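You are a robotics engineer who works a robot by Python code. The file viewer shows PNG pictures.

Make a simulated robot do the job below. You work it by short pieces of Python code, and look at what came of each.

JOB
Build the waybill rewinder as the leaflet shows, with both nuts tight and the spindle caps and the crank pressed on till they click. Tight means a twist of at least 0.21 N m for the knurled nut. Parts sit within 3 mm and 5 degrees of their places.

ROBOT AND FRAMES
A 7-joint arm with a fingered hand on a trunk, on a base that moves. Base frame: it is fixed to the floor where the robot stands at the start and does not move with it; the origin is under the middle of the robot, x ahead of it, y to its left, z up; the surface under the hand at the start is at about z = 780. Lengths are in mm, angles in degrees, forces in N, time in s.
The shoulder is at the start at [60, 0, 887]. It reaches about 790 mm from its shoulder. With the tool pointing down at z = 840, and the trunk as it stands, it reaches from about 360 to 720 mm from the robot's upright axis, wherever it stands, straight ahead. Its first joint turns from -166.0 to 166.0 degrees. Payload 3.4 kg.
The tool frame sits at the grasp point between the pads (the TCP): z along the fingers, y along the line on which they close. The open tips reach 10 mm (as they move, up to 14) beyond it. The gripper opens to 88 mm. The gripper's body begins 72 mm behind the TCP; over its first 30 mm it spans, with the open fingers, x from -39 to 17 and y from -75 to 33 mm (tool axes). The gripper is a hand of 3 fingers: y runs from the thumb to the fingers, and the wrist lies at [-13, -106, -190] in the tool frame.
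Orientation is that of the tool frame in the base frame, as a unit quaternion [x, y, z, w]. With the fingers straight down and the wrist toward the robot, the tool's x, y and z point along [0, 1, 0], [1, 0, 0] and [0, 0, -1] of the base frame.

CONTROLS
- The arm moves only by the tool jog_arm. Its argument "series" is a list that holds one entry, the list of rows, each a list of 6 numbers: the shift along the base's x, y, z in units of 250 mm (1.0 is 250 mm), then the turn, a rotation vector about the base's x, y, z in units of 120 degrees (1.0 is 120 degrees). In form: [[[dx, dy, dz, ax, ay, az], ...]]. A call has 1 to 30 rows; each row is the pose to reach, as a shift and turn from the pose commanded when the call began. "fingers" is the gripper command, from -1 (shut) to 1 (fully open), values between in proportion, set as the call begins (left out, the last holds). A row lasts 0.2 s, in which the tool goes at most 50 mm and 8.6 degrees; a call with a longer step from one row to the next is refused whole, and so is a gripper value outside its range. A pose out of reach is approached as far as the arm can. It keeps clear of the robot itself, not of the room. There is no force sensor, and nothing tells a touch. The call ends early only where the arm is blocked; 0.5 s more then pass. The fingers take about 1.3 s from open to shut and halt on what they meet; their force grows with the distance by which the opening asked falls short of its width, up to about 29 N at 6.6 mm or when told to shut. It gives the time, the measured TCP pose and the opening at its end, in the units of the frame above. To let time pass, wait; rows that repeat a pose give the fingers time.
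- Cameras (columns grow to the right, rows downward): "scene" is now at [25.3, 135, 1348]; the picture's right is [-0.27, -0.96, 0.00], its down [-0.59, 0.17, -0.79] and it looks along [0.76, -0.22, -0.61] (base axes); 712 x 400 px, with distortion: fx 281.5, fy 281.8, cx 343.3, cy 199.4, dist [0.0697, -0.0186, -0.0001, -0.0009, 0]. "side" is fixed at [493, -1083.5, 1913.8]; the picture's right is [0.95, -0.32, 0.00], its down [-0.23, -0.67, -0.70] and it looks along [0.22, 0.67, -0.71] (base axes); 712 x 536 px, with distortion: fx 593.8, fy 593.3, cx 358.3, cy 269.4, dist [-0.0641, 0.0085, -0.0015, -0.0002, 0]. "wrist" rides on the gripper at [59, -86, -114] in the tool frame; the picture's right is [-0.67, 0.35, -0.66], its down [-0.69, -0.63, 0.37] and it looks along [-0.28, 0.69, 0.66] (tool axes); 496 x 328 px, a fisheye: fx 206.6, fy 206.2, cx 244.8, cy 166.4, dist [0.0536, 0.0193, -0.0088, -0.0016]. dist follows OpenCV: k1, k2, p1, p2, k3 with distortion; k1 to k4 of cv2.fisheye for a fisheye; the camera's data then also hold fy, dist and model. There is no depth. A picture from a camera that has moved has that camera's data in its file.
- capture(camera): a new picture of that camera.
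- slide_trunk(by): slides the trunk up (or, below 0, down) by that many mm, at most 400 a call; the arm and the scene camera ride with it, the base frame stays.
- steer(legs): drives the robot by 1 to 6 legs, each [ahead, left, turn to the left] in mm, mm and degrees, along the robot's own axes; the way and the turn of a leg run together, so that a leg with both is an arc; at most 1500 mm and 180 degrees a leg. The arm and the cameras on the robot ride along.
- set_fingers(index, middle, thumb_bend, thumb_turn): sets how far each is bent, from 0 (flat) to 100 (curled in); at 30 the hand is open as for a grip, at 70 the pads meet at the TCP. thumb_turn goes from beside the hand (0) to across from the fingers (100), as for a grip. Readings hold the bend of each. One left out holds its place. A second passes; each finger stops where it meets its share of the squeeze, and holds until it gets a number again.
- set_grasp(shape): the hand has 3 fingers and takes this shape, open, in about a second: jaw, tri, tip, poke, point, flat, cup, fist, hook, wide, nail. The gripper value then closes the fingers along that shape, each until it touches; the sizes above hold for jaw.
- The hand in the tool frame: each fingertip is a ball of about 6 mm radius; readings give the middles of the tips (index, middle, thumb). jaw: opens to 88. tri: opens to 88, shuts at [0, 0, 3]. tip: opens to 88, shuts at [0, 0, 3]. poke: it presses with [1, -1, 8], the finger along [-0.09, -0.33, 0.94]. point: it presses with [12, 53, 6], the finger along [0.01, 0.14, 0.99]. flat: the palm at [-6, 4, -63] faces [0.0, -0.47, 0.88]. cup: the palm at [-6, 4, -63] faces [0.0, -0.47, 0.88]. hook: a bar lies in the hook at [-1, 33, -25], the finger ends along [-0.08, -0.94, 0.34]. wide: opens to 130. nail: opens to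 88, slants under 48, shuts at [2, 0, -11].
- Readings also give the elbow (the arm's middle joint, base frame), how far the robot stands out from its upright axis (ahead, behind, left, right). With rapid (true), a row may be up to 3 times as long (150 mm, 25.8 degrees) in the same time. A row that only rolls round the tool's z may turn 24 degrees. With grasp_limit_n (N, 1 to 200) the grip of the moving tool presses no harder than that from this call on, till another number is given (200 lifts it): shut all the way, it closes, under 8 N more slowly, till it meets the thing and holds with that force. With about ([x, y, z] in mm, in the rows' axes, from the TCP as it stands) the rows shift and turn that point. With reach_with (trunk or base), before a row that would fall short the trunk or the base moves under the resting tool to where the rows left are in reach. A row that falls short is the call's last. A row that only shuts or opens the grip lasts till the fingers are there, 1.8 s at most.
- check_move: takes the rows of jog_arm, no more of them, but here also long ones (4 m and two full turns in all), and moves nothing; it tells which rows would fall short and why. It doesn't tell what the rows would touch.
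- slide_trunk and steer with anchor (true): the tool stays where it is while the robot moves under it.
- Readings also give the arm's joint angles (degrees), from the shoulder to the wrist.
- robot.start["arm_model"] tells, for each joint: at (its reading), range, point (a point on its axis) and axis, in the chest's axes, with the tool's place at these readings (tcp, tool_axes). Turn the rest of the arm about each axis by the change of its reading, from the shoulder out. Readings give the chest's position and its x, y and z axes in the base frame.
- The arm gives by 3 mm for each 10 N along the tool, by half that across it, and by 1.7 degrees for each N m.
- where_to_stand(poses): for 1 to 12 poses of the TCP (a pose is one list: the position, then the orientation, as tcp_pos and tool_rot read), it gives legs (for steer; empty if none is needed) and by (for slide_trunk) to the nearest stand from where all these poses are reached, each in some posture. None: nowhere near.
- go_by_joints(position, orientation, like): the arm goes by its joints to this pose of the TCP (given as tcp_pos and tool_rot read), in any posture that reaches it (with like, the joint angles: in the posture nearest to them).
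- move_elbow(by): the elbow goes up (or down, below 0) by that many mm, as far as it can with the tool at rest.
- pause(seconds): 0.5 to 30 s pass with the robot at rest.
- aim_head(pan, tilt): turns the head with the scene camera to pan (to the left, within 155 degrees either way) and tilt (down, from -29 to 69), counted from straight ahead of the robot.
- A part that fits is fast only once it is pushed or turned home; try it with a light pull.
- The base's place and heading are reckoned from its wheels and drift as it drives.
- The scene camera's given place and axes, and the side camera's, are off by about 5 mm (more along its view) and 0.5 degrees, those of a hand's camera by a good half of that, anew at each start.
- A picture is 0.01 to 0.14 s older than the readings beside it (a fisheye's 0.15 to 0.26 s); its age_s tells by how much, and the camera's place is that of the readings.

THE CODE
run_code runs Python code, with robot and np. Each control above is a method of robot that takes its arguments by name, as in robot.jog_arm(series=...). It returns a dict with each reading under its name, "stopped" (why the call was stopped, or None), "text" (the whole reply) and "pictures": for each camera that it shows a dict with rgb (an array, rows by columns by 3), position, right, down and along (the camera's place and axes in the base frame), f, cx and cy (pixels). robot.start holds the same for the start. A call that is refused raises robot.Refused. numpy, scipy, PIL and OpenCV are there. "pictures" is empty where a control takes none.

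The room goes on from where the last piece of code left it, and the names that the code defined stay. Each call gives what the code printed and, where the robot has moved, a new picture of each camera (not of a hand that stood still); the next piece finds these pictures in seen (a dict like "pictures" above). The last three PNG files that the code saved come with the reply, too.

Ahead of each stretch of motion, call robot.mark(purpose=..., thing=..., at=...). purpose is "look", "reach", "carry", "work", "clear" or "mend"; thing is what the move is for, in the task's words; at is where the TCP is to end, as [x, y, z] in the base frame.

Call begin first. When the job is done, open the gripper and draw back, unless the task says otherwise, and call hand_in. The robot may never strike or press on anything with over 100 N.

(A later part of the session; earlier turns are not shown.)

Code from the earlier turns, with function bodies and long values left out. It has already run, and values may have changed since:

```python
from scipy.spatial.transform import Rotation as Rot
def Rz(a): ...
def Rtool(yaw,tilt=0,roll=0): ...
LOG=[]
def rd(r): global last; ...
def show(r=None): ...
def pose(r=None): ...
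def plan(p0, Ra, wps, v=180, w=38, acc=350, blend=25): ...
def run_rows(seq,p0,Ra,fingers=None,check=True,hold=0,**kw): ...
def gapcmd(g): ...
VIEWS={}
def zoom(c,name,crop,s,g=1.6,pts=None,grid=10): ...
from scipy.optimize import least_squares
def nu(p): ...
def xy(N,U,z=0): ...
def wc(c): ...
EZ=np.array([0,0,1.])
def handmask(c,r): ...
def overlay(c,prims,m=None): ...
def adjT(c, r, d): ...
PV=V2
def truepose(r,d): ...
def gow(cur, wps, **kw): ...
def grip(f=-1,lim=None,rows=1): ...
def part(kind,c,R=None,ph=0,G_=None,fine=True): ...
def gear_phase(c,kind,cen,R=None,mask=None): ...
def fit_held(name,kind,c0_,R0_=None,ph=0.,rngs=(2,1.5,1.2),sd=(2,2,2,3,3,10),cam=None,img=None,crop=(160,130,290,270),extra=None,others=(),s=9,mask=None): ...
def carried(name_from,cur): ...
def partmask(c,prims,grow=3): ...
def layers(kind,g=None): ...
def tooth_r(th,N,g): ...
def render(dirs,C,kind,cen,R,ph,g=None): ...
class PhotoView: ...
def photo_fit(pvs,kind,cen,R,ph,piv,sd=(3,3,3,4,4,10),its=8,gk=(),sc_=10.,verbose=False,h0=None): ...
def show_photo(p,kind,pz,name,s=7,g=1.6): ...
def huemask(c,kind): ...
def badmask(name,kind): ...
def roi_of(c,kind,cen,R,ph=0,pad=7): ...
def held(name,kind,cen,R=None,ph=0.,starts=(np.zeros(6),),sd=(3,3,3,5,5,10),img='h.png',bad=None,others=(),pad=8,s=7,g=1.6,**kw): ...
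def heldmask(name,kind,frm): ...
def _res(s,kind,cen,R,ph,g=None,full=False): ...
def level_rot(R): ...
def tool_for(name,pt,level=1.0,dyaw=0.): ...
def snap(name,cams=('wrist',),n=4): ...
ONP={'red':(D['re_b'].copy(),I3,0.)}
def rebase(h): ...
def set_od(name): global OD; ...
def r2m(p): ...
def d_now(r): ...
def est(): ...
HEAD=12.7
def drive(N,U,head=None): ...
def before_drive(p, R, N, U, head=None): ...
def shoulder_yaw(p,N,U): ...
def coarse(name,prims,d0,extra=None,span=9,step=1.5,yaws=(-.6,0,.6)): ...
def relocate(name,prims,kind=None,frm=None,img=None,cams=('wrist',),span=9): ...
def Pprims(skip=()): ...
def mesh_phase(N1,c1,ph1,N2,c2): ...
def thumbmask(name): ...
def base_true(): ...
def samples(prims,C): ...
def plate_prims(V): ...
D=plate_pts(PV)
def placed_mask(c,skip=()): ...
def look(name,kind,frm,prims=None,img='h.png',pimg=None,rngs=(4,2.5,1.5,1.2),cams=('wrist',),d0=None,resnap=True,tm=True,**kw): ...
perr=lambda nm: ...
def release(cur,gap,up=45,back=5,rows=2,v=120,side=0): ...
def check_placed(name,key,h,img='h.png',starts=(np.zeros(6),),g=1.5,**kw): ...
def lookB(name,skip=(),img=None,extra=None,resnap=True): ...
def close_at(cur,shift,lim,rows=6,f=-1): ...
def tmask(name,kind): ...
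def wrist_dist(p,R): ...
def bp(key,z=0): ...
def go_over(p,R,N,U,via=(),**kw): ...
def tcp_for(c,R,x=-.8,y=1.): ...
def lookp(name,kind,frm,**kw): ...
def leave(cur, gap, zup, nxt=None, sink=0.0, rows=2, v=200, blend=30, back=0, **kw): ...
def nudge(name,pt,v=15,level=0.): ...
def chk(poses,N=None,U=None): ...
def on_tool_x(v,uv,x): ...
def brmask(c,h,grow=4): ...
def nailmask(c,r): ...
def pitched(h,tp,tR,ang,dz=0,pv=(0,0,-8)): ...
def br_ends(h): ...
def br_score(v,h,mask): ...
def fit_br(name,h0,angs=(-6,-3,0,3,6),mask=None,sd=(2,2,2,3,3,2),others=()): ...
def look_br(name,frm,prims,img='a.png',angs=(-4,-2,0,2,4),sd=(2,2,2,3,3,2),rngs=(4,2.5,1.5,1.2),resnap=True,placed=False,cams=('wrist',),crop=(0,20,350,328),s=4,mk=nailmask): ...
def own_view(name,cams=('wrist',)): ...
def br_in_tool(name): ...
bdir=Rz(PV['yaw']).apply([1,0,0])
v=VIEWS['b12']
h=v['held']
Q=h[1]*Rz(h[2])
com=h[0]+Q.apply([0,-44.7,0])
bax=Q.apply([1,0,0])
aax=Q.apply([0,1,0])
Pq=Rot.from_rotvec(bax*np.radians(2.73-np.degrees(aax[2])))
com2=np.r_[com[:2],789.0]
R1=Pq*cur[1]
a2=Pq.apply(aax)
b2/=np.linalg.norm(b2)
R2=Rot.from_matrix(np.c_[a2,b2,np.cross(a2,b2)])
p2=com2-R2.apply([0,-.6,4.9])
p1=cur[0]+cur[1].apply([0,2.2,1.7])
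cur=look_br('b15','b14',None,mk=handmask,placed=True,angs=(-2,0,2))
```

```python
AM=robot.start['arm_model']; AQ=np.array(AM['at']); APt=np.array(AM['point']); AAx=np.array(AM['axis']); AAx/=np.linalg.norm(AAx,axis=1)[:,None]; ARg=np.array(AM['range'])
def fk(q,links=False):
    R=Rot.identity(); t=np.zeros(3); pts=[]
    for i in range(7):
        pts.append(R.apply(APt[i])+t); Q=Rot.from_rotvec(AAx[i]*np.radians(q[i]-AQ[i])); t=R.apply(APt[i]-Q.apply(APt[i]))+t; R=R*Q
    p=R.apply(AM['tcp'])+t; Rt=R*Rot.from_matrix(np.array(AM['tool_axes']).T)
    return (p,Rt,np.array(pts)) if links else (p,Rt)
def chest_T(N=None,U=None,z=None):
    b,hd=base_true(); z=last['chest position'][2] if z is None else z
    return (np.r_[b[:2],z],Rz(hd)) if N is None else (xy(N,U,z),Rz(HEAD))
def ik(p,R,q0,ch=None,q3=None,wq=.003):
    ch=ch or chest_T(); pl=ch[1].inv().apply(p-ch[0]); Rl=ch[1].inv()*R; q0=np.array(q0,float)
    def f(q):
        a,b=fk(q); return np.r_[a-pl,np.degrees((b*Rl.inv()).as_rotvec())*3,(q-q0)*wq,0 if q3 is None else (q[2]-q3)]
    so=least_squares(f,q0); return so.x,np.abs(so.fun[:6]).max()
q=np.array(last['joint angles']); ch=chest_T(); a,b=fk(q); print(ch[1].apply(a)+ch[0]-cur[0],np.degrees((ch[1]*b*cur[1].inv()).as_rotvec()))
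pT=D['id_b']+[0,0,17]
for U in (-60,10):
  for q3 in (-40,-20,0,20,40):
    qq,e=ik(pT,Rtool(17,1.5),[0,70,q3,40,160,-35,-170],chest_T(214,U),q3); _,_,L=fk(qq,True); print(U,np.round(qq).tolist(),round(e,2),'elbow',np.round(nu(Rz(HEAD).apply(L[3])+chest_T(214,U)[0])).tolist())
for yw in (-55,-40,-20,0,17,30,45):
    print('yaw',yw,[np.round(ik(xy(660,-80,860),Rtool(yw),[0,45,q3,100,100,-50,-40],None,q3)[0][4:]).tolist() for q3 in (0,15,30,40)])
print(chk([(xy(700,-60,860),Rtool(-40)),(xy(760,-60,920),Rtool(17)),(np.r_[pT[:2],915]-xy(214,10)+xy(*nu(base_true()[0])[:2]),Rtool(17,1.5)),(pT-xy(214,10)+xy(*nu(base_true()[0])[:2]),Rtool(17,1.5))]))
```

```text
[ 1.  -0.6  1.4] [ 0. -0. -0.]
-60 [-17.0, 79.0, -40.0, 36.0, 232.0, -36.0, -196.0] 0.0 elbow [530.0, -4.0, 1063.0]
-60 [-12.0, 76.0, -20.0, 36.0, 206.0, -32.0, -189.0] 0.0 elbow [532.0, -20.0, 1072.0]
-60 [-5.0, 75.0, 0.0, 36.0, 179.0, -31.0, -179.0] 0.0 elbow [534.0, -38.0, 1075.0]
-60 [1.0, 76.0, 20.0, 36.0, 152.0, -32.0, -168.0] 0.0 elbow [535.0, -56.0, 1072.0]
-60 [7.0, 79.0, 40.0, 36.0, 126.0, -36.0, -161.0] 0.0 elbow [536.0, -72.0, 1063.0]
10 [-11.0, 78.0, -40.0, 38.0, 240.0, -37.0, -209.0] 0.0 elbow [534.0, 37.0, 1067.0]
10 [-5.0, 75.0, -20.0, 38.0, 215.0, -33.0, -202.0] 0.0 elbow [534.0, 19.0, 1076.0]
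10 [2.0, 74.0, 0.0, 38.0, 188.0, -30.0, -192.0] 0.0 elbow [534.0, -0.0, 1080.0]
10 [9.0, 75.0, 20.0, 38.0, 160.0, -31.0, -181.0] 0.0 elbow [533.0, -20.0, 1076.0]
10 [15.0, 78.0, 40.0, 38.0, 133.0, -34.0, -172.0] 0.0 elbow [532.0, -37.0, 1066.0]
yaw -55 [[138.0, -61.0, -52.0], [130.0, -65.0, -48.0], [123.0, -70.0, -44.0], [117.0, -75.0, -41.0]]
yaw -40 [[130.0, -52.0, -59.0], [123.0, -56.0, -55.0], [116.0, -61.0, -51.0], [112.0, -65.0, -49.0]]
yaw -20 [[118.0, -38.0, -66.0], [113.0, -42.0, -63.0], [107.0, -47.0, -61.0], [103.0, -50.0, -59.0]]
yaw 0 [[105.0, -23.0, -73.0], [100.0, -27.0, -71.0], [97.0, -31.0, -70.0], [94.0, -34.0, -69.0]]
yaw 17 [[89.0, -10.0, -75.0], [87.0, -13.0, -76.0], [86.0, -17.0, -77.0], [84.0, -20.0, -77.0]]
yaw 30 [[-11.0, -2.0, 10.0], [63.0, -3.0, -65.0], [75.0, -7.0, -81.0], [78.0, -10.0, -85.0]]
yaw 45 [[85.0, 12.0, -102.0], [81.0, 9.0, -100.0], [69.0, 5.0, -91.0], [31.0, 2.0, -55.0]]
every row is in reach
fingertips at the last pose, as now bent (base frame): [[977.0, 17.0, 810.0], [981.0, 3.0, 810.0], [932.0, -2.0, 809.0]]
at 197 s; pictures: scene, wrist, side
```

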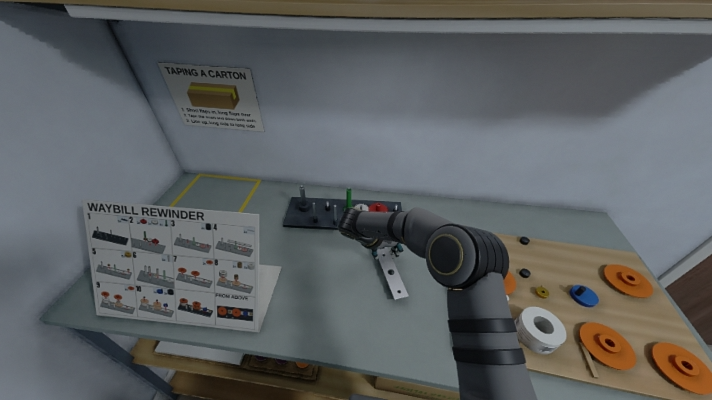

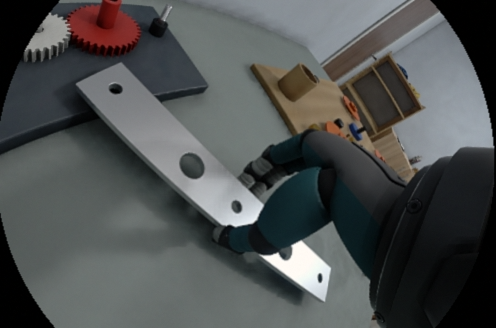

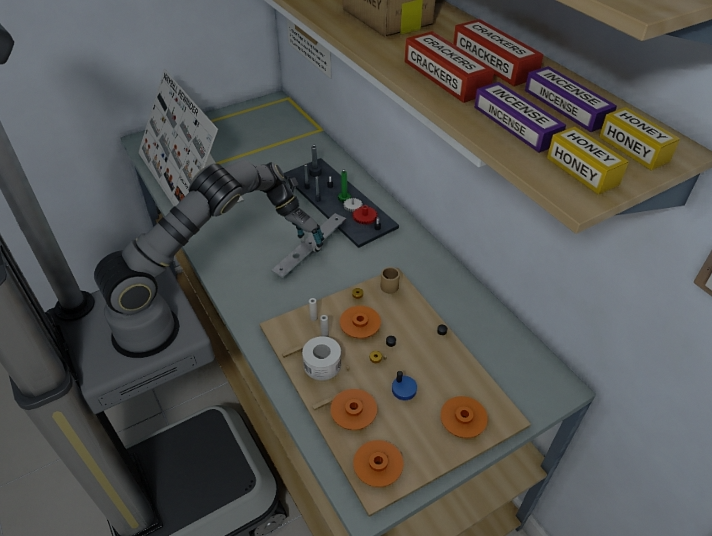

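```python
ch=chest_T()
def cross_pt(u_,z,q3):
    def f(x):
        q=[x[0],x[1],q3,x[2],x[3],0,-85]; a,b=fk(q); p=ch[1].apply(a)+ch[0]; zz=(ch[1]*b).apply(EZ); return [nu(p)[1]-u_,p[2]-z,zz[0]*200,zz[1]*200]
    so=least_squares(f,[10,45,100,85]); q=[so.x[0],so.x[1],q3,so.x[2],so.x[3],0,-85]; a,b=fk(q); p=ch[1].apply(a)+ch[0]; yy=(ch[1]*b).apply([0,1,0]); return np.round(nu(p)),round(np.degrees(np.arctan2(yy[1],yy[0])),1),np.round(q).tolist(),round(so.cost,3)
for u_ in (-120,-170):
  for q3 in (10,25,35,45): print(u_,q3,cross_pt(u_,880,q3))
for L in LOG[-75:]:
    if 'joint angles' in L: print(L['t'],L['joint angles'])
```

```text
-120 10 (array([ 627., -120.,  880.]), np.float64(25.9), [-2.0, 4.0, 10.0, 139.0, 84.0, 0.0, -85.0], np.float64(0.0))
-120 25 (array([ 626., -120.,  880.]), np.float64(27.0), [13.0, 4.0, 25.0, 139.0, 82.0, 0.0, -85.0], np.float64(0.0))
-120 35 (array([ 625., -120.,  880.]), np.float64(27.8), [23.0, 4.0, 35.0, 140.0, 81.0, 0.0, -85.0], np.float64(0.0))
-120 45 (array([ 623., -120.,  880.]), np.float64(28.6), [33.0, 5.0, 45.0, 140.0, 80.0, 0.0, -85.0], np.float64(0.0))
-170 10 (array([ 637., -170.,  880.]), np.float64(18.0), [5.0, 4.0, 10.0, 139.0, 84.0, 0.0, -85.0], np.float64(0.0))
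-170 25 (array([ 636., -170.,  880.]), np.float64(19.1), [21.0, 4.0, 25.0, 139.0, 82.0, 0.0, -85.0], np.float64(0.0))
-170 35 (array([ 634., -170.,  880.]), np.float64(19.9), [31.0, 4.0, 35.0, 140.0, 81.0, 0.0, -85.0], np.float64(0.0))
-170 45 (array([ 568., -170.,  880.]), np.float64(8.6), [35.0, -14.0, 45.0, 154.0, 102.0, 0.0, -85.0], np.float64(0.0))
46.2 [-8.4, 54.2, -17.5, 63.2, 28.7, 26.5, -19.2]
47.1 [-8.4, 54.2, -17.5, 63.2, 28.6, 26.5, -19.2]
48.7 [-5.0, 70.7, -20.4, 37.6, 26.9, 35.8, -13.2]
49.8 [-4.8, 72.3, -20.5, 35.6, 26.8, 36.1, -12.6]
51.4 [-4.7, 72.9, -20.2, 35.8, 26.9, 35.2, -12.8]
52.7 [-4.3, 76.2, -19.6, 34.4, 27.0, 33.1, -12.9]
55.5 [-5.3, 68.5, -19.5, 40.9, 26.3, 34.7, -13.7]
59.9 [36.6, 51.6, -25.9, 65.4, 36.5, 31.1, -22.1]
61.3 [36.5, 51.5, -25.9, 65.5, 36.5, 31.1, -22.1]
63.6 [38.4, 61.5, -20.5, 67.0, 39.4, 18.0, -23.2]
64.2 [38.5, 62.5, -21.2, 65.5, 39.1, 19.4, -22.6]
66.0 [38.5, 62.5, -21.2, 65.6, 39.1, 19.4, -22.6]
70.6 [-5.1, 57.8, -13.9, 57.5, 24.9, 28.9, -17.2]
72.6 [-5.4, 57.7, -14.2, 57.7, 24.7, 28.7, -17.1]
73.4 [-5.4, 57.7, -14.2, 57.6, 24.7, 28.7, -17.1]
75.4 [-10.8, 72.5, -23.4, 39.6, 22.0, 33.6, 0.9]
76.5 [-9.6, 73.5, -22.1, 38.1, 22.6, 33.9, -0.4]
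78.5 [-9.5, 74.8, -21.7, 38.5, 22.7, 32.1, -0.5]
79.9 [-9.1, 77.0, -21.6, 36.4, 22.7, 31.9, -0.1]
82.5 [-9.3, 67.7, -21.1, 43.5, 22.1, 34.1, -2.5]
85.2 [11.4, 46.7, -18.5, 65.0, 25.2, 32.2, -16.4]
87.5 [11.4, 46.8, -18.5, 65.0, 25.2, 32.1, -16.4]
89.4 [13.9, 59.8, -16.0, 56.8, 26.4, 27.0, -16.3]
91.1 [14.0, 59.9, -16.0, 56.5, 26.4, 27.2, -16.3]
92.2 [14.0, 59.7, -16.0, 56.4, 26.2, 27.5, -16.0]
95.2 [-5.7, 50.4, -13.5, 56.0, 19.0, 36.1, -12.0]
97.9 [-5.7, 50.4, -13.5, 56.0, 19.0, 36.2, -12.1]
99.2 [-5.9, 59.8, -13.0, 43.3, 17.4, 38.2, -13.6]
100.4 [-5.2, 61.5, -12.8, 40.2, 17.5, 40.8, -13.4]
101.6 [-5.1, 61.4, -12.7, 40.7, 17.5, 40.4, -13.7]
103.2 [-5.0, 61.9, -12.5, 40.9, 17.6, 39.7, -13.9]
105.6 [-3.1, 70.1, -8.1, 41.3, 18.2, 31.5, -20.8]
107.0 [-2.9, 72.2, -7.8, 40.0, 18.2, 30.6, -21.0]
109.9 [-3.5, 63.0, -8.5, 45.5, 17.3, 34.4, -20.2]
113.3 [27.1, 46.4, -11.7, 79.8, 25.7, 17.6, -20.1]
115.3 [27.0, 46.4, -11.8, 79.7, 25.6, 17.7, -20.0]
117.1 [32.8, 59.9, -3.6, 75.7, 26.3, 7.1, -24.7]
118.8 [33.1, 60.1, -3.1, 76.0, 26.2, 6.6, -25.0]
122.6 [-10.5, 67.0, -14.5, 39.0, 15.5, 37.3, -2.3]
124.7 [-10.5, 66.7, -14.4, 39.6, 15.5, 37.1, -2.4]
126.0 [-10.5, 66.4, -14.3, 39.8, 15.3, 37.1, -2.4]
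128.2 [-10.4, 71.3, -14.5, 36.9, 14.9, 35.7, -1.6]
129.4 [-10.4, 72.5, -14.4, 36.5, 14.8, 34.8, -1.4]
130.5 [-10.0, 76.5, -14.1, 34.3, 14.8, 32.8, -1.2]
134.1 [13.5, 53.0, -12.5, 57.5, 18.8, 30.3, -12.0]
137.3 [13.4, 53.0, -12.5, 57.5, 18.8, 30.3, -12.0]
139.2 [13.7, 63.3, -9.1, 59.4, 19.7, 17.7, -13.3]
140.9 [13.9, 63.6, -8.9, 59.4, 19.7, 17.4, -13.5]
143.6 [-2.2, 69.0, -8.8, 34.7, 14.3, 36.2, -7.9]
145.9 [-2.1, 69.1, -8.8, 34.5, 14.3, 36.3, -7.9]
147.1 [-2.0, 72.9, -8.3, 33.9, 14.4, 33.2, -8.3]
147.9 [-2.1, 75.1, -8.8, 30.2, 14.1, 35.1, -7.2]
148.9 [-2.2, 75.5, -8.6, 31.3, 14.2, 33.6, -7.5]
150.5 [-1.8, 80.0, -8.3, 28.2, 14.1, 32.1, -7.5]
155.6 [38.4, 53.3, 8.5, 61.2, 21.1, 35.5, -46.2]
156.5 [38.4, 53.3, 8.5, 61.2, 21.1, 35.5, -46.2]
157.9 [38.5, 53.1, 8.6, 61.6, 21.1, 35.3, -46.3]
159.6 [39.8, 62.7, 10.9, 59.3, 21.9, 28.8, -50.9]
160.7 [40.1, 65.1, 11.7, 59.0, 22.0, 26.9, -52.1]
161.5 [40.1, 65.1, 11.8, 58.9, 22.0, 26.8, -52.2]
162.5 [40.0, 63.6, 11.4, 59.6, 21.8, 27.6, -51.5]
163.5 [39.7, 61.6, 11.0, 60.2, 21.6, 28.8, -50.4]
169.2 [27.6, 49.4, 40.8, 96.5, 6.5, 54.6, -105.0]
171.1 [28.0, 54.6, 40.2, 97.3, 5.0, 47.2, -110.0]
177.7 [0.4, 42.3, 40.8, 105.4, 115.3, -75.0, -33.8]
178.6 [0.4, 42.3, 40.8, 105.4, 115.2, -75.0, -33.9]
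184.6 [-2.2, 48.7, 37.3, 103.7, 111.1, -72.5, -29.9]
186.0 [-2.3, 48.6, 37.2, 103.7, 111.0, -72.7, -29.8]
187.4 [-1.4, 46.9, 38.2, 104.1, 112.3, -73.1, -31.2]
189.7 [-5.4, 60.1, 35.1, 73.5, 111.2, -79.1, -48.9]
190.7 [-5.2, 60.1, 34.6, 75.3, 110.1, -76.9, -46.2]
193.3 [-4.6, 58.8, 34.3, 79.9, 107.0, -72.6, -45.8]
194.1 [-4.3, 58.9, 34.2, 80.1, 106.9, -72.3, -45.8]
195.5 [-4.4, 58.9, 34.2, 79.9, 106.9, -72.3, -45.8]
196.5 [-3.9, 57.1, 34.9, 80.5, 107.8, -73.2, -46.9]
at 197 s; pictures: none, as the robot has not moved
```

```python
for z in (820,835):
  for u_ in (-100,):
    for q3 in (25,33,40): print(z,u_,q3,cross_pt(u_,z,q3))
```

```text
820 -100 25 (array([ 722., -100.,  820.]), np.float64(38.8), [14.0, 34.0, 25.0, 114.0, 62.0, 0.0, -85.0], np.float64(0.0))
820 -100 33 (array([ 704., -100.,  820.]), np.float64(43.8), [22.0, 34.0, 33.0, 118.0, 55.0, 0.0, -85.0], np.float64(0.0))
820 -100 40 (array([ 684., -100.,  820.]), np.float64(48.3), [30.0, 34.0, 40.0, 122.0, 48.0, 0.0, -85.0], np.float64(0.0))
835 -100 25 (array([ 708., -100.,  835.]), np.float64(37.4), [13.0, 29.0, 25.0, 118.0, 65.0, 0.0, -85.0], np.float64(0.0))
835 -100 33 (array([ 693., -100.,  835.]), np.float64(41.6), [22.0, 29.0, 33.0, 121.0, 59.0, 0.0, -85.0], np.float64(0.0))
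835 -100 40 (array([ 677., -100.,  835.]), np.float64(45.3), [29.0, 29.0, 40.0, 124.0, 54.0, 0.0, -85.0], np.float64(0.0))
at 197 s; pictures: none, as the robot has not moved
```

```python
N_,U_=214,-10
Rp=Rtool(PV['yaw'],1.3); ph_=D['id_b']*[1,1,0]+[0,0,917]
pb,Rb=before_drive(ph_,Rp,N_,U_); print(nu(pb),wrist_dist(pb,Rb))
gow(cur,[(xy(725,-88,830),Rtool(-45)),(xy(692,-100,835),Rtool(15)),(xy(690,-100,836),Rtool(54)),(xy(770,-135,900),Rtool(38)),(pb,Rb)],v=150,w=36,acc=250,blend=25)
show(); print(last['fingertips'])
cur=look_br('b16','b15',None,mk=handmask,placed=True,angs=(-2,0,2)); br_in_tool('b16')
```

```text
[ 937.9 -191.1  917. ] 565.587600949978
rows 29 t 202.9 tcp [951.4, 25.8, 917.6] moved-asked [-1.1  0.3  0.3] gap 35.3 q [-7.3, 65.7, -23.9, 35.0, 31.4, 44.6, -15.3]
t 202.9 tcp [951.4, 25.8, 917.6] rot [0.588, 0.809, 0.009, 0.005] gap 35.3 bend [55.0, 55.0, 55.0, 100.0] 
  q [-7.3, 65.7, -23.9, 35.0, 31.4, 44.6, -15.3] base [245.6, -163.6, 13.4] chest [246.8, -160.9, 1039.6] stopped None
[[3.5, 23.1, 3.3], [-10.1, 22.9, 2.1], [-1.4, -24.9, 1.2]]
b16 d [4.86, -7.55, -1.17, 0.06, -0.01, -0.64] sd [0.34, 0.27, 0.73, 0.11, 0.12, 0.1] n 80 rms 0.1 true [957.21, 17.49, 917.29]
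[np.int64(171), np.int64(171), np.int64(68)]
views [('b16', 182, 0.16)]
b16 bridge c [942.8, 59.88, 911.11] tilt [-2.56, 1.14] ph 306.08 in tool [44.74, -1.35, 6.24] axis in tool [1.96, -0.84] sd [0.11, 0.18, 0.13, 0.11, 0.29, 0.07]
  ends [[914.2, 148.3, 908.1], [956.6, 17.4, 912.6], [999.1, -114.1, 917.1]]
  COM bottom in tool [0.07, -0.76, 4.7] pitch 1.97 yaw -0.76 roll -0.82
at 203 s; pictures: scene, wrist, side, a.png
```

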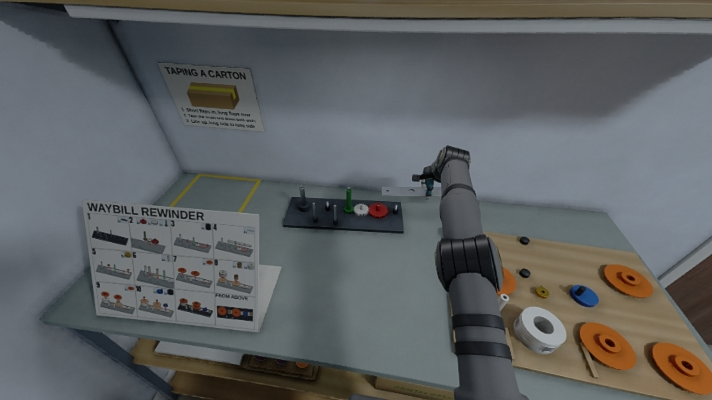

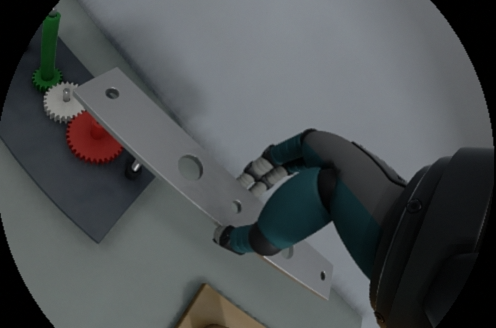

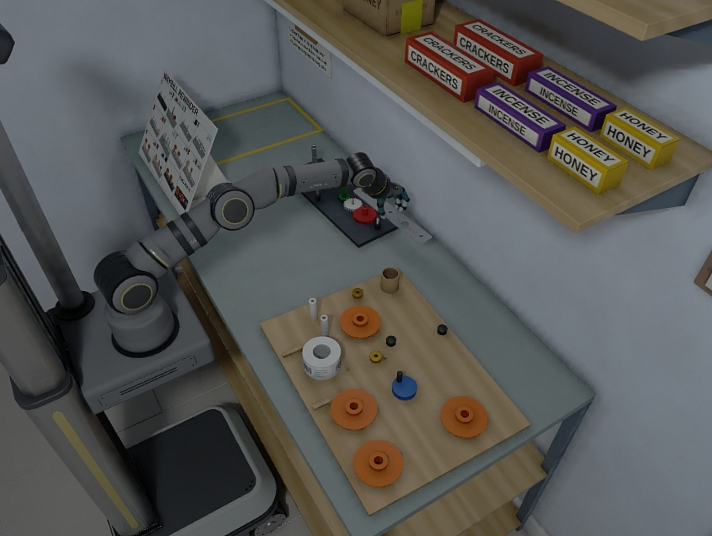

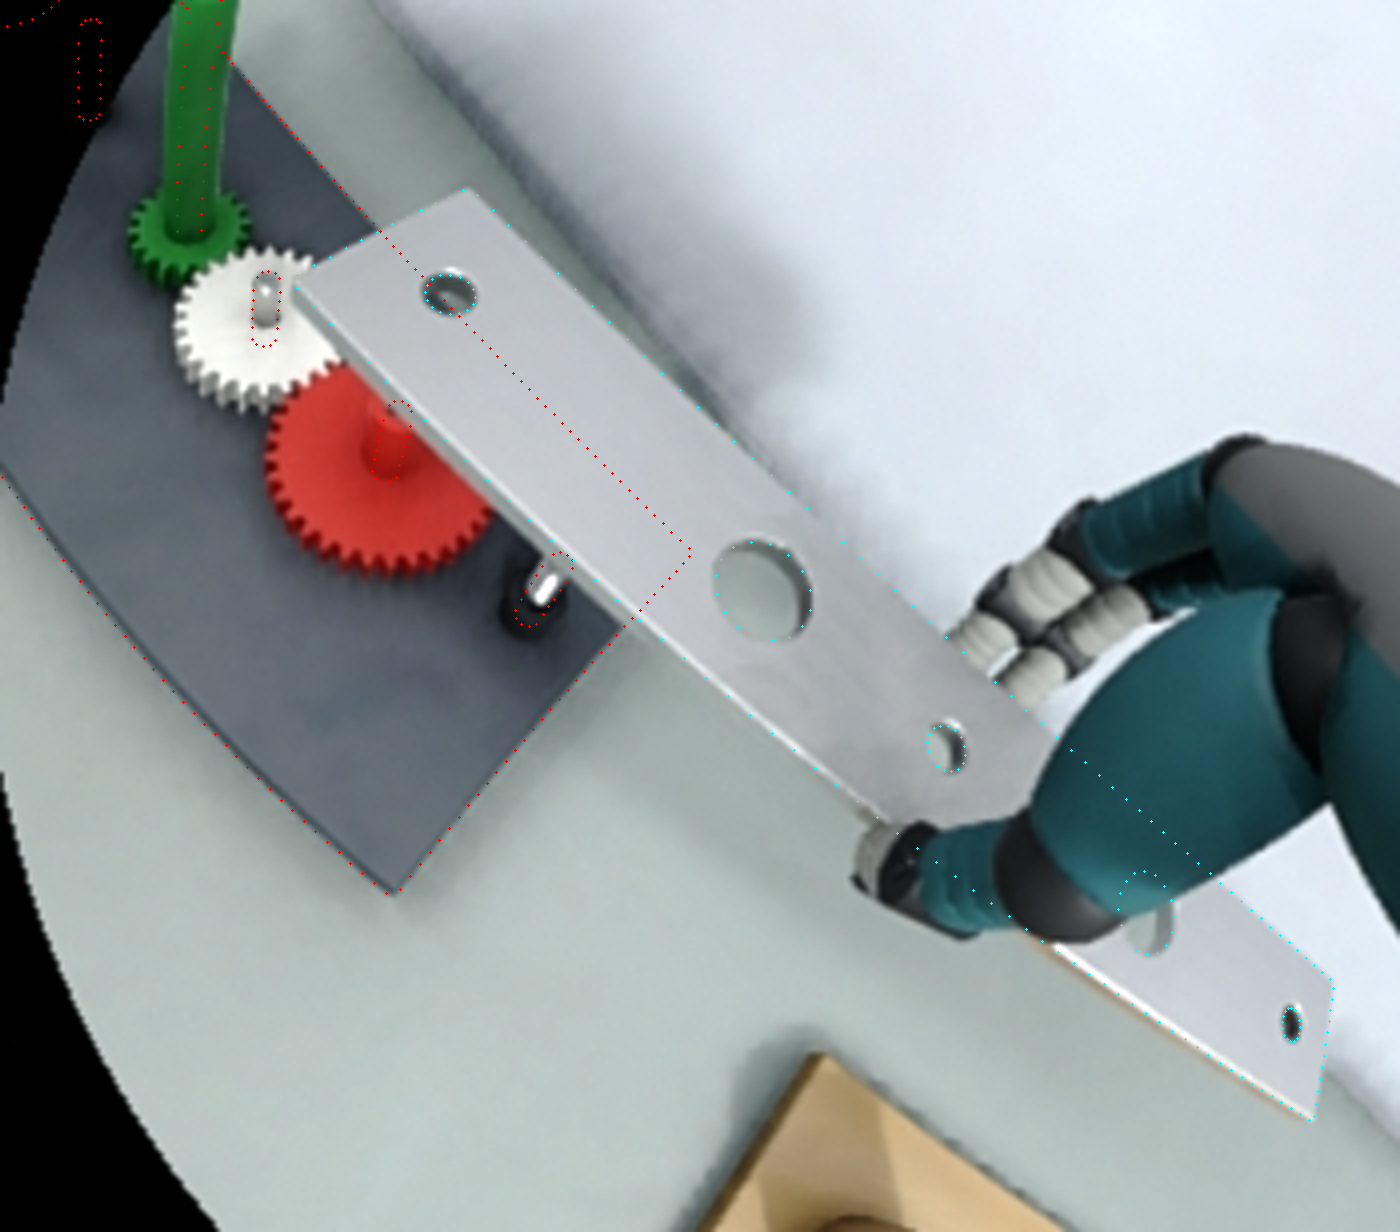

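```python
drive(N_,U_)
snap('b17',('wrist','side')); v=VIEWS['b17']; d0=d_now(v['r']); c=adjT(wc(v['wrist']),v['r'],d0); ex=brmask(c,carried('b16',truepose(v['r'],d0)),6)
def front_prims():
    return [p for p in plate_prims(PV)]
d1=coarse('b17',plate_prims(PV),d0,ex|placed_mask(c),7); OD=(pose(v['r'])[0].copy(),d1)
cur=look_br('b17','b16',None,mk=handmask,placed=True,angs=(-2,0,1),resnap=False); br_in_tool('b17')
def br_err(name):
    h=VIEWS[name]['held']; Q=h[1]*Rz(h[2]); Pi=Rz(PV['yaw']).inv()
    for k,a in(('sL',75),('lo',0),('id',-44),('re',-104),('sR',-165)):
        e=Pi.apply(h[0]+Q.apply([0,a,0])-D[k+'_b']); print('  ',k,'db %.2f da %.2f h %.1f'%tuple(e),end=';')
    print(' roll %.2f'%np.degrees(Q.apply([1,0,0])[2]))
br_err('b17'); print(base_true())
```

```text
drove [6.3, 202.0] 0.0 -> nu [213.3 -10. ] 12.78 t 204.5 None
b17 d [7.45, -4.2, -0.39, -0.15, -0.03, -0.53] sd [0.14, 0.17, 0.17, 0.05, 0.06, 0.04] n 200 rms 0.12 true [918.66, 217.68, 918.07]
[np.int64(158), np.int64(158), np.int64(158)]
views [('b17', 174, 0.17)]
b17 bridge c [903.72, 260.12, 911.45] tilt [-2.2, 1.58] ph 306.77 in tool [44.97, -1.7, 6.48] axis in tool [2.04, -0.31] sd [0.11, 0.17, 0.13, 0.11, 0.29, 0.07]
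  ends [[873.8, 348.1, 907.9], [918.1, 217.8, 913.2], [962.7, 87.0, 918.5]]
  COM bottom in tool [0.32, -0.58, 4.88] pitch 2.04 yaw -1.44 roll -0.25
   sL db -4.95 da 0.78 h 114.6;   lo db -2.63 da 1.19 h 117.5;   id db -1.27 da 1.27 h 119.2;   re db 0.59 da 1.36 h 121.5;   sR db 2.48 da 1.99 h 123.9; roll 1.57
(array([211. ,  38.7,  -0.4]), np.float64(12.886215772433001))
at 205 s; pictures: scene, wrist, side, a.png
```

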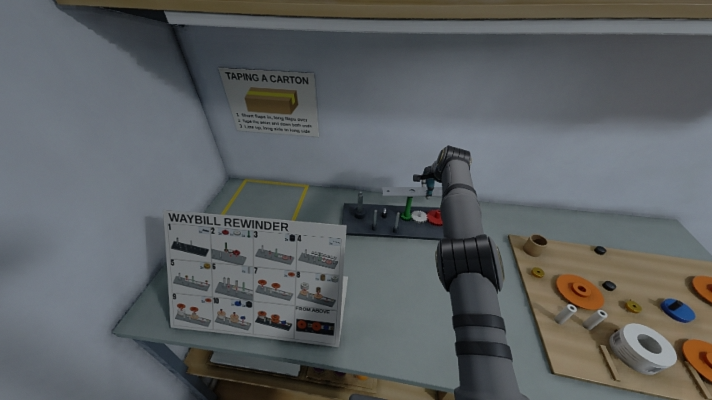

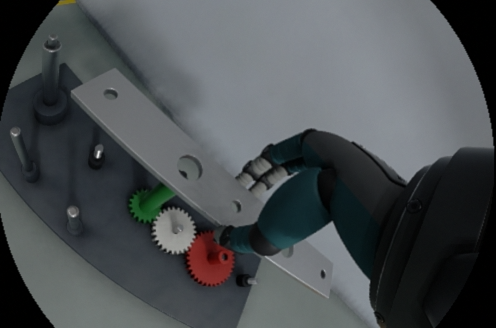

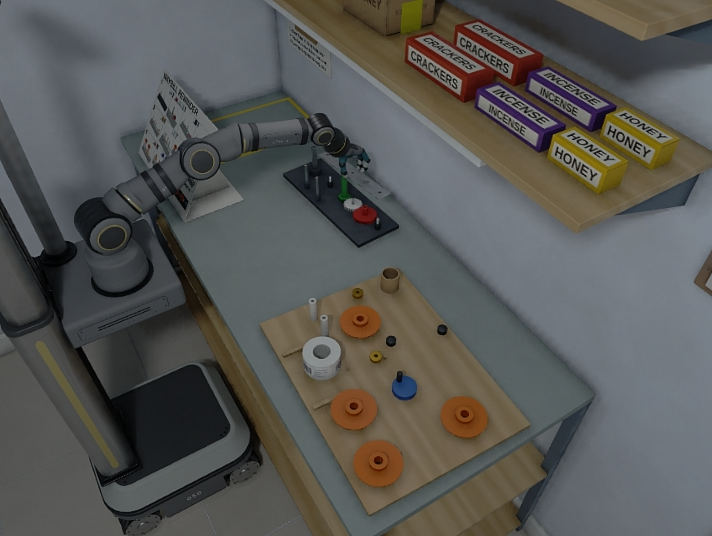

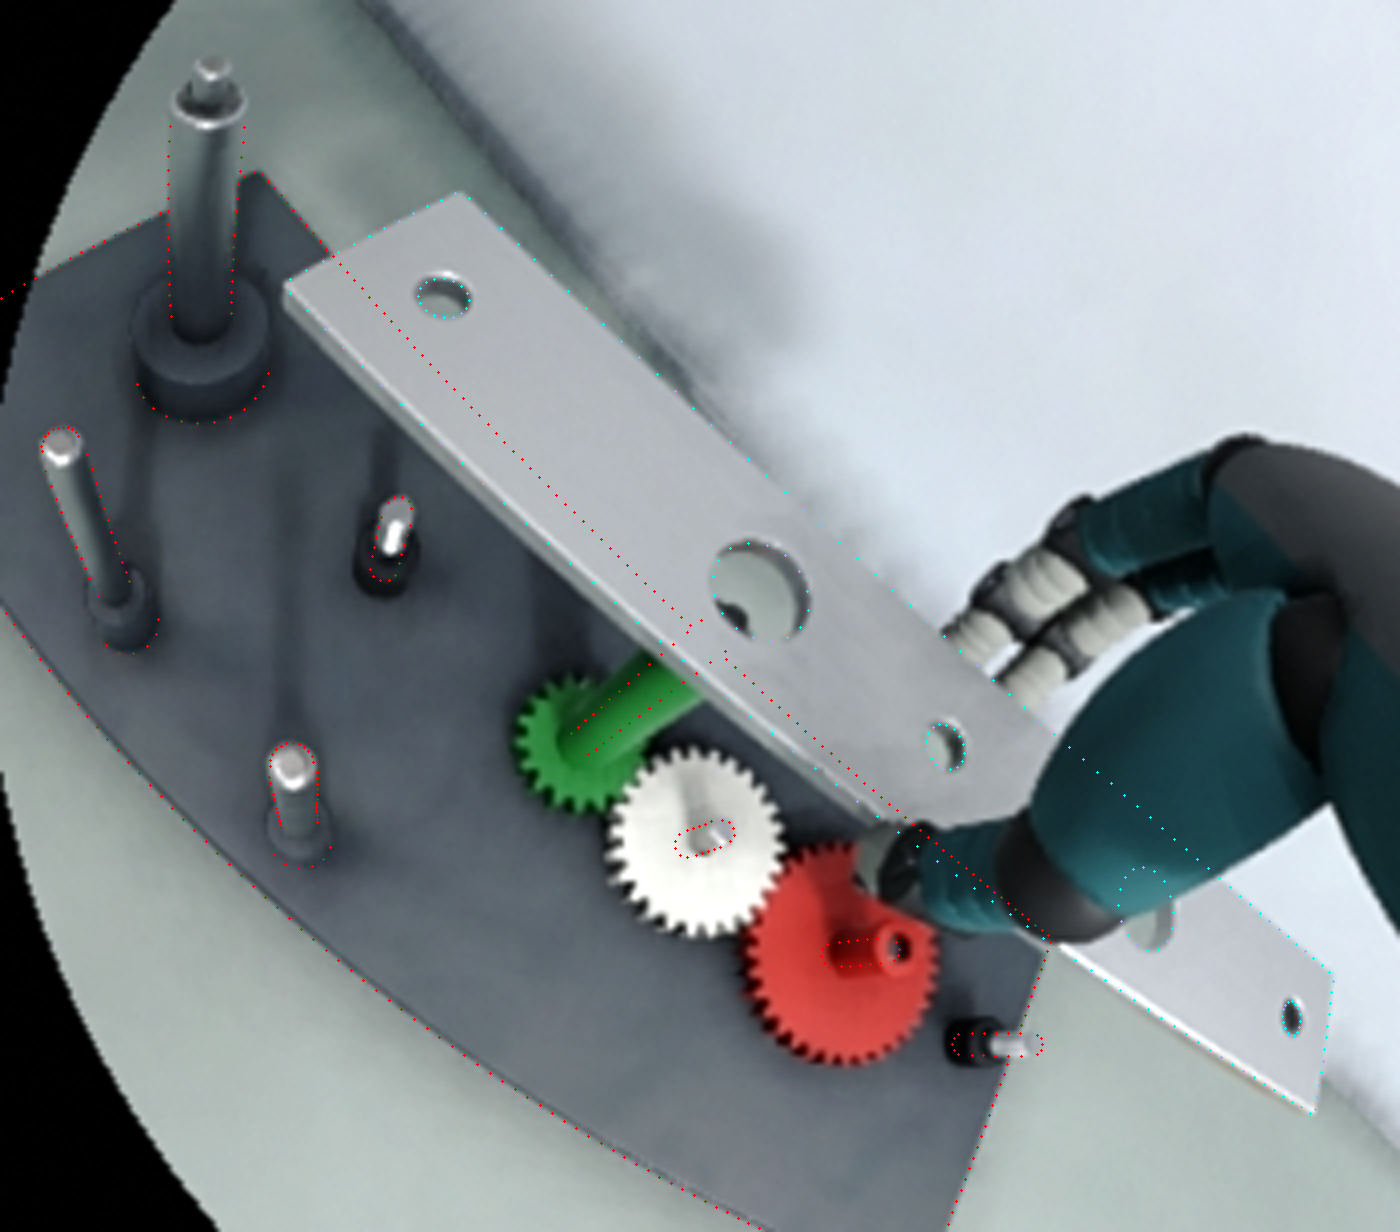

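```python
def br_pose(name,hgt,pitch=.3,keep_roll=1.,off=(0,0),gain=1.):
    v=VIEWS[name]; h=v['held']; tp,tR=v['true']; Q=h[1]*Rz(h[2]); roll=np.degrees(np.arcsin(Q.apply([1,0,0])[2]))*keep_roll
    Qt=Rz(PV['yaw'])*Rot.from_euler('x',-pitch,degrees=True)*Rot.from_euler('y',-roll,degrees=True); dQ=Qt*Q.inv()
    o=D['lo_b']+[0,0,hgt]+Rz(PV['yaw']).apply([off[0],off[1],0]); return o-dQ.apply(h[0]-tp),dQ*tR
tg,Rt=br_pose('b17',99.3); print(tg-cur[0],np.degrees((Rt*cur[1].inv()).as_rotvec()),wrist_dist(tg,Rt))
gow(cur,[(tg+[0,0,10],Rt),(tg,None)],v=30,hold=1,blend=4)
cur=look_br('b18','b17',None,mk=handmask,placed=True,angs=(-1,0,1)); br_in_tool('b18'); br_err('b18')
```

```text
[  1.6  -1.  -19.7] [ 1.8  0.6 -1.8] 563.9632793269274
rows 4 t 205.9 tcp [913.3, 222.8, 899.2] moved-asked [0.1 0.4 0.3] gap 34.4 q [-6.4, 67.4, -22.8, 35.2, 32.5, 42.8, -14.8]
b18 d [8.51, -8.95, -0.42, 0.04, -0.06, -0.58] sd [0.13, 0.16, 0.2, 0.05, 0.06, 0.04] n 173 rms 0.12 true [920.22, 212.86, 898.7]
[np.int64(140), np.int64(158), np.int64(158)]
views [('b18', 171, 0.17)]
b18 bridge c [906.92, 256.28, 893.62] tilt [-1.69, -0.4] ph 305.93 in tool [45.2, -1.02, 6.58] axis in tool [2.01, -0.62] sd [0.1, 0.15, 0.12, 0.1, 0.3, 0.07]
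  ends [[880.6, 345.5, 893.5], [919.6, 213.4, 893.7], [958.8, 80.8, 893.9]]
  COM bottom in tool [0.53, -0.56, 5.01] pitch 2.02 yaw -0.59 roll -0.6
   sL db 0.06 da -3.74 h 99.5;   lo db -0.69 da -3.42 h 99.7;   id db -1.13 da -3.39 h 99.8;   re db -1.73 da -3.37 h 99.9;   sR db -2.34 da -2.81 h 100.0; roll 1.74
at 206 s; pictures: scene, wrist, side, a.png
```

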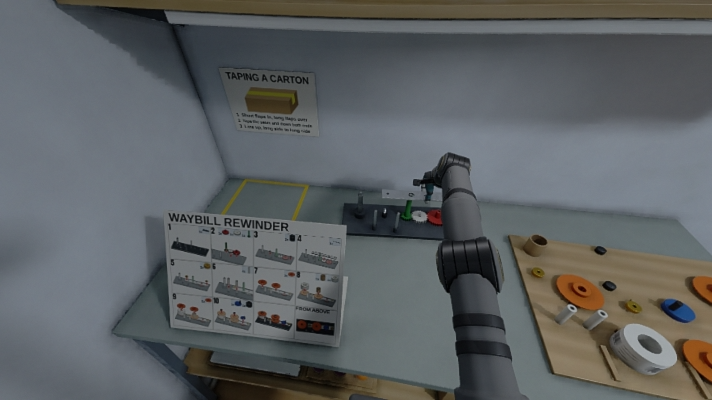

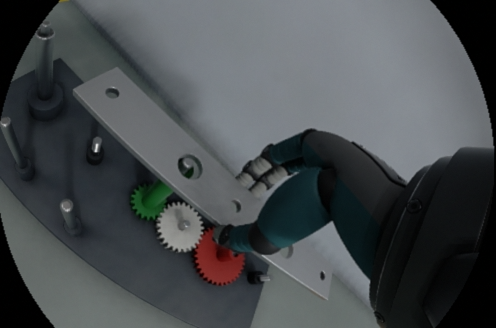

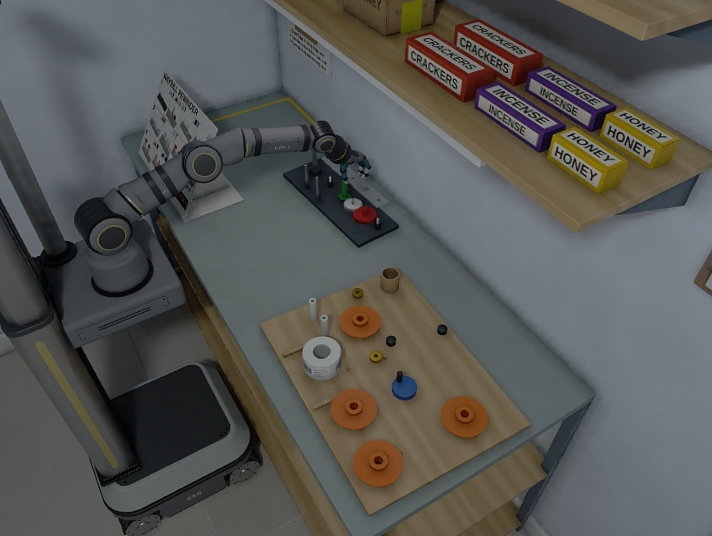

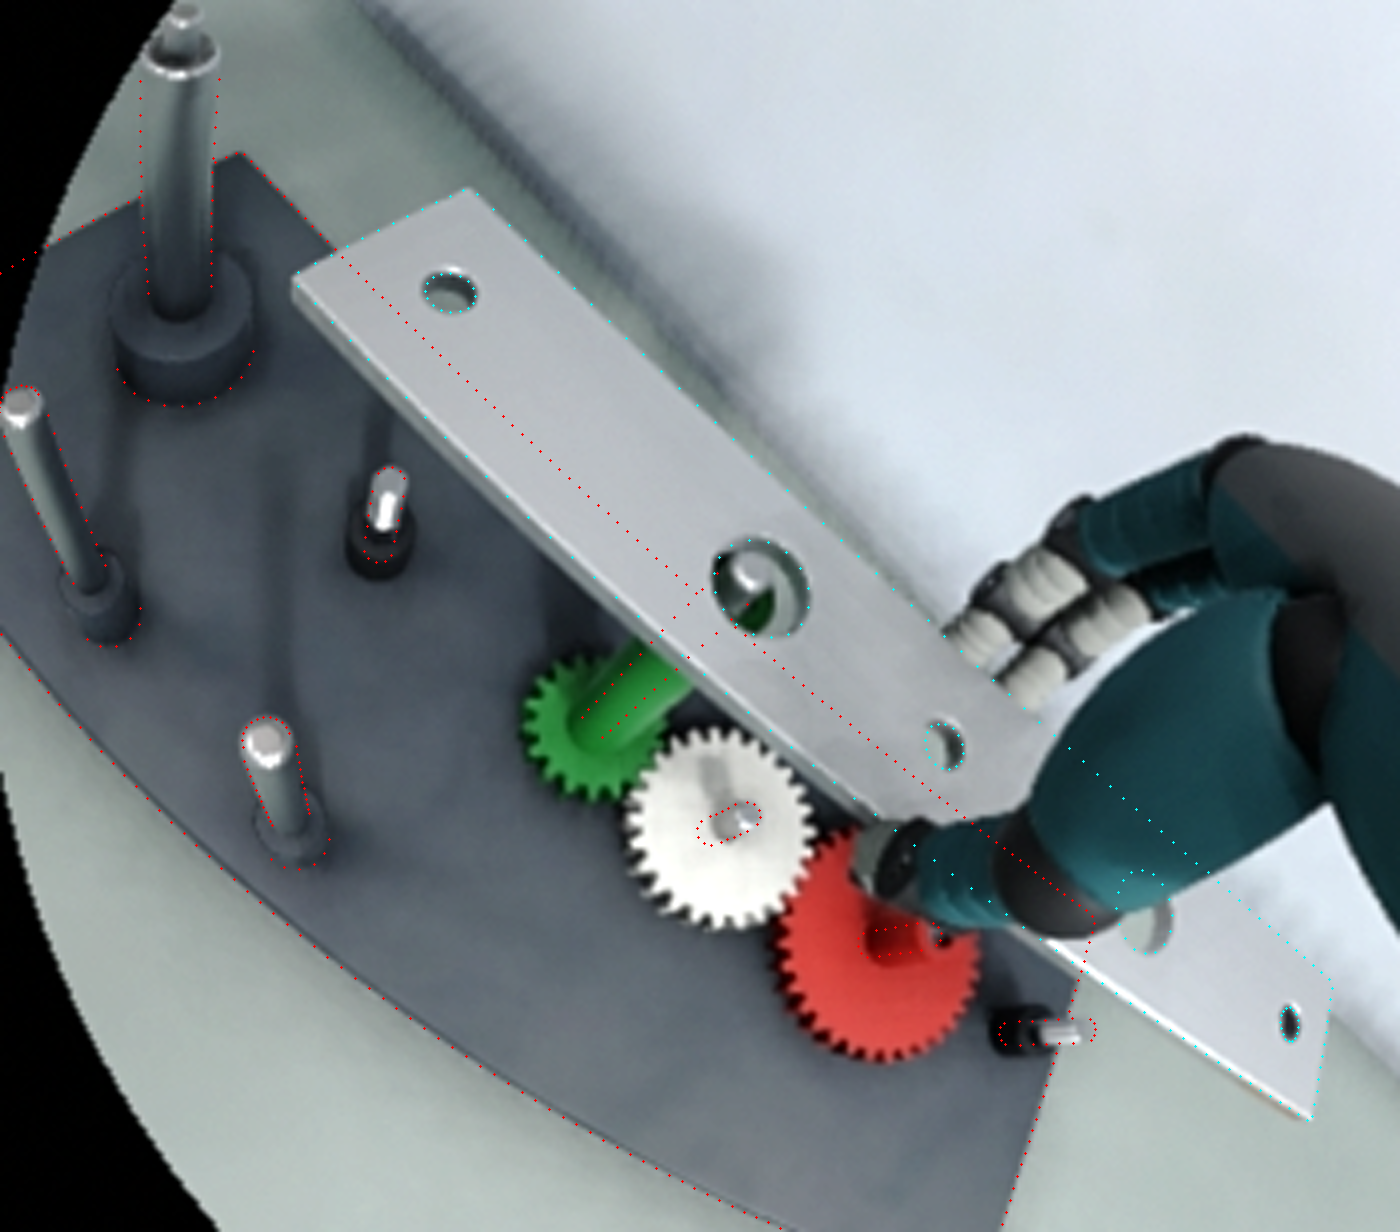

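```python
tg,Rt=br_pose('b18',97.6,keep_roll=.8); Rt=Rz(-.1)*Rt
gow(cur,[(tg,Rt)],v=12,hold=1)
cur=look_br('b19','b18',None,mk=handmask,placed=True,angs=(-.5,.5),img=None); br_in_tool('b19'); br_err('b19')
v=VIEWS['b19']; zoom(v['cam'],'a.png',(130,125,250,225),10,1.6,overlay(v['cam'],part('green',*ONP['green'],fine=False))+[(x[0],(0,255,255)) for x in overlay(v['cam'],part('bridge',*v['held']))]);
```

```text
rows 2 t 206.7 tcp [913.6, 226.0, 895.3] moved-asked [ 0.2 -0.4 -2. ] gap 34.4 q [-6.7, 67.8, -22.9, 35.0, 32.3, 42.6, -14.3]
b19 d [7.59, -9.38, 0.53, 0.01, -0.03, -0.54] sd [0.12, 0.14, 0.19, 0.05, 0.06, 0.04] n 174 rms 0.12 true [920.09, 215.98, 897.12]
[np.int64(155), np.int64(155)]
views [('b19', 166, 0.16)]
b19 bridge c [906.84, 259.58, 891.97] tilt [-1.84, -0.33] ph 305.88 in tool [45.35, -0.95, 6.69] axis in tool [2.15, -0.7] sd [0.11, 0.16, 0.13, 0.1, 0.3, 0.07]
  ends [[880.6, 348.8, 891.6], [919.4, 216.7, 892.1], [958.4, 84.0, 892.6]]
  COM bottom in tool [0.69, -0.54, 5.01] pitch 2.15 yaw -0.53 roll -0.68
   sL db 1.04 da -0.56 h 97.8;   lo db 0.19 da -0.24 h 98.0;   id db -0.31 da -0.21 h 98.2;   re db -0.99 da -0.19 h 98.4;   sR db -1.69 da 0.37 h 98.6; roll 1.86
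at 207 s; pictures: scene, wrist, side, a.png
```

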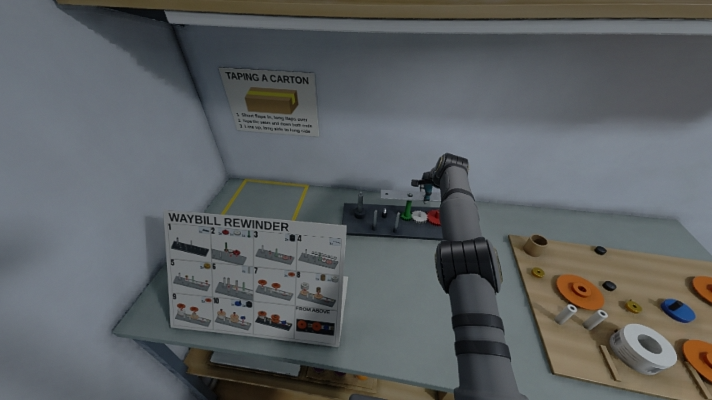

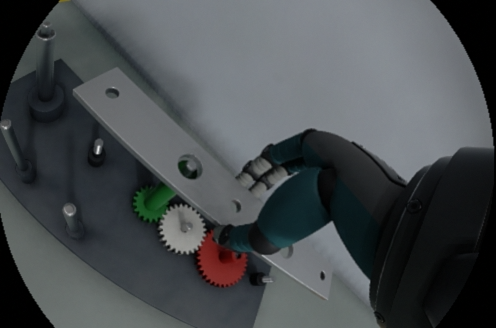

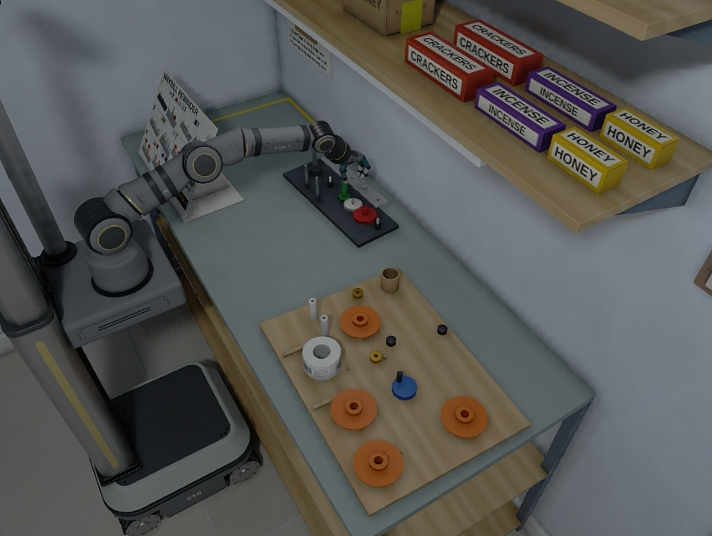

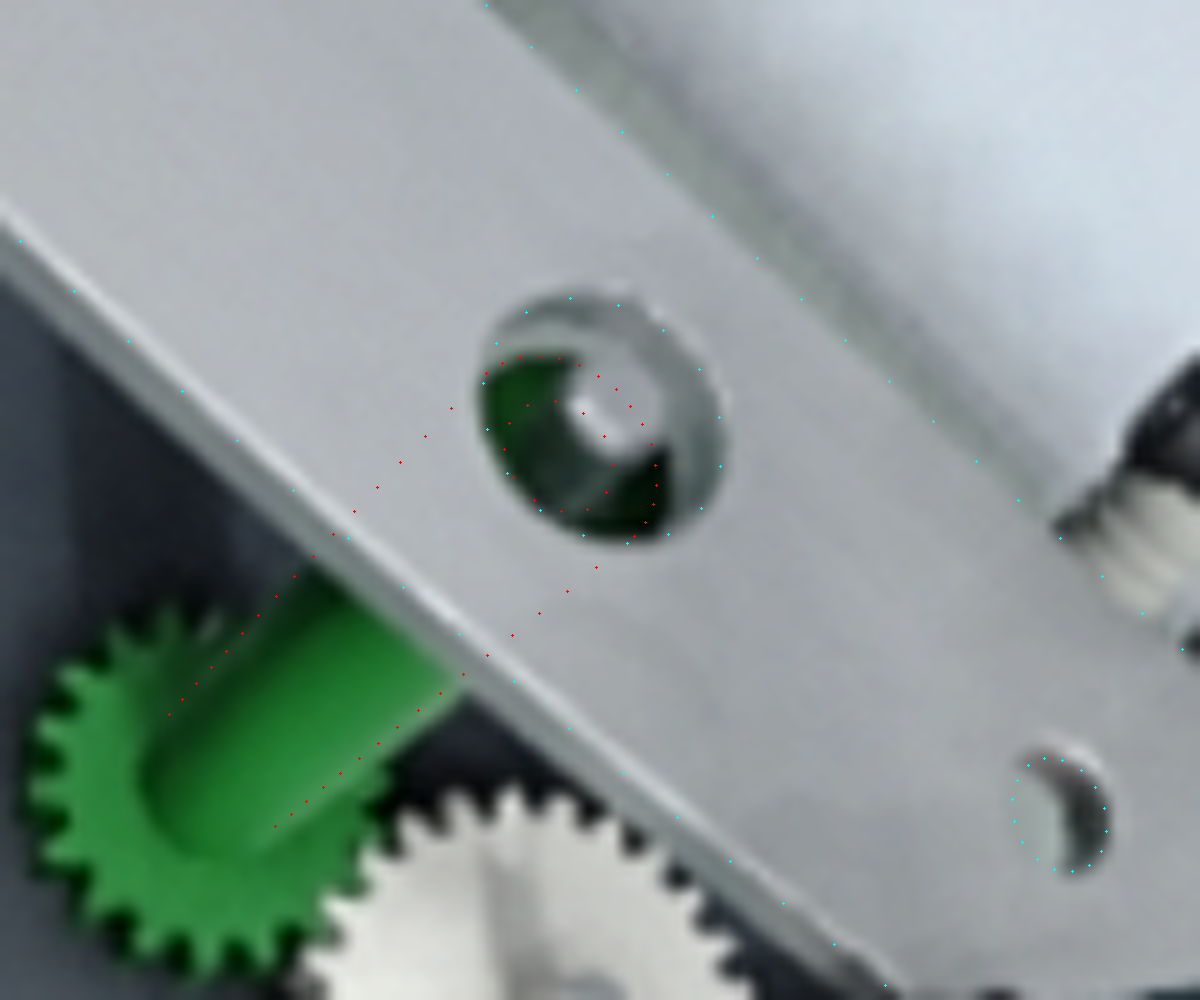

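```python
tg,Rt=br_pose('b19',89,keep_roll=1.)
gow(cur,[(tg,Rt)],v=13,hold=1)
cur=look_br('b20','b19',None,mk=handmask,placed=True,angs=(-1,0,1),img=None); br_in_tool('b20'); br_err('b20')
v=VIEWS['b20']; zoom(v['cam'],'a.png',(130,125,250,225),8,1.6);
```

```text
rows 4 t 208.0 tcp [913.3, 226.6, 888.0] moved-asked [-0.5  0.3  1.6] gap 34.4 q [-6.2, 69.2, -22.1, 33.9, 32.5, 42.4, -15.5]
b20 d [7.68, -9.43, 0.57, 0.01, -0.08, -0.63] sd [0.12, 0.13, 0.19, 0.04, 0.06, 0.04] n 165 rms 0.12 true [920.38, 217.96, 887.88]
[np.int64(158), np.int64(158), np.int64(158)]
views [('b20', 170, 0.15)]
b20 bridge c [906.37, 261.2, 882.96] tilt [-1.41, -0.61] ph 305.96 in tool [45.26, -1.01, 6.4] axis in tool [1.71, -0.54] sd [0.1, 0.16, 0.12, 0.11, 0.31, 0.07]
  ends [[878.6, 350.0, 883.2], [919.7, 218.5, 882.8], [961.0, 86.5, 882.4]]
  COM bottom in tool [0.59, -0.55, 5.06] pitch 1.72 yaw -0.59 roll -0.53
   sL db -0.22 da 1.13 h 89.2;   lo db 0.23 da 1.45 h 89.0;   id db 0.49 da 1.48 h 88.9;   re db 0.84 da 1.50 h 88.7;   sR db 1.21 da 2.05 h 88.5; roll 1.52
at 208 s; pictures: scene, wrist, side, a.png
```

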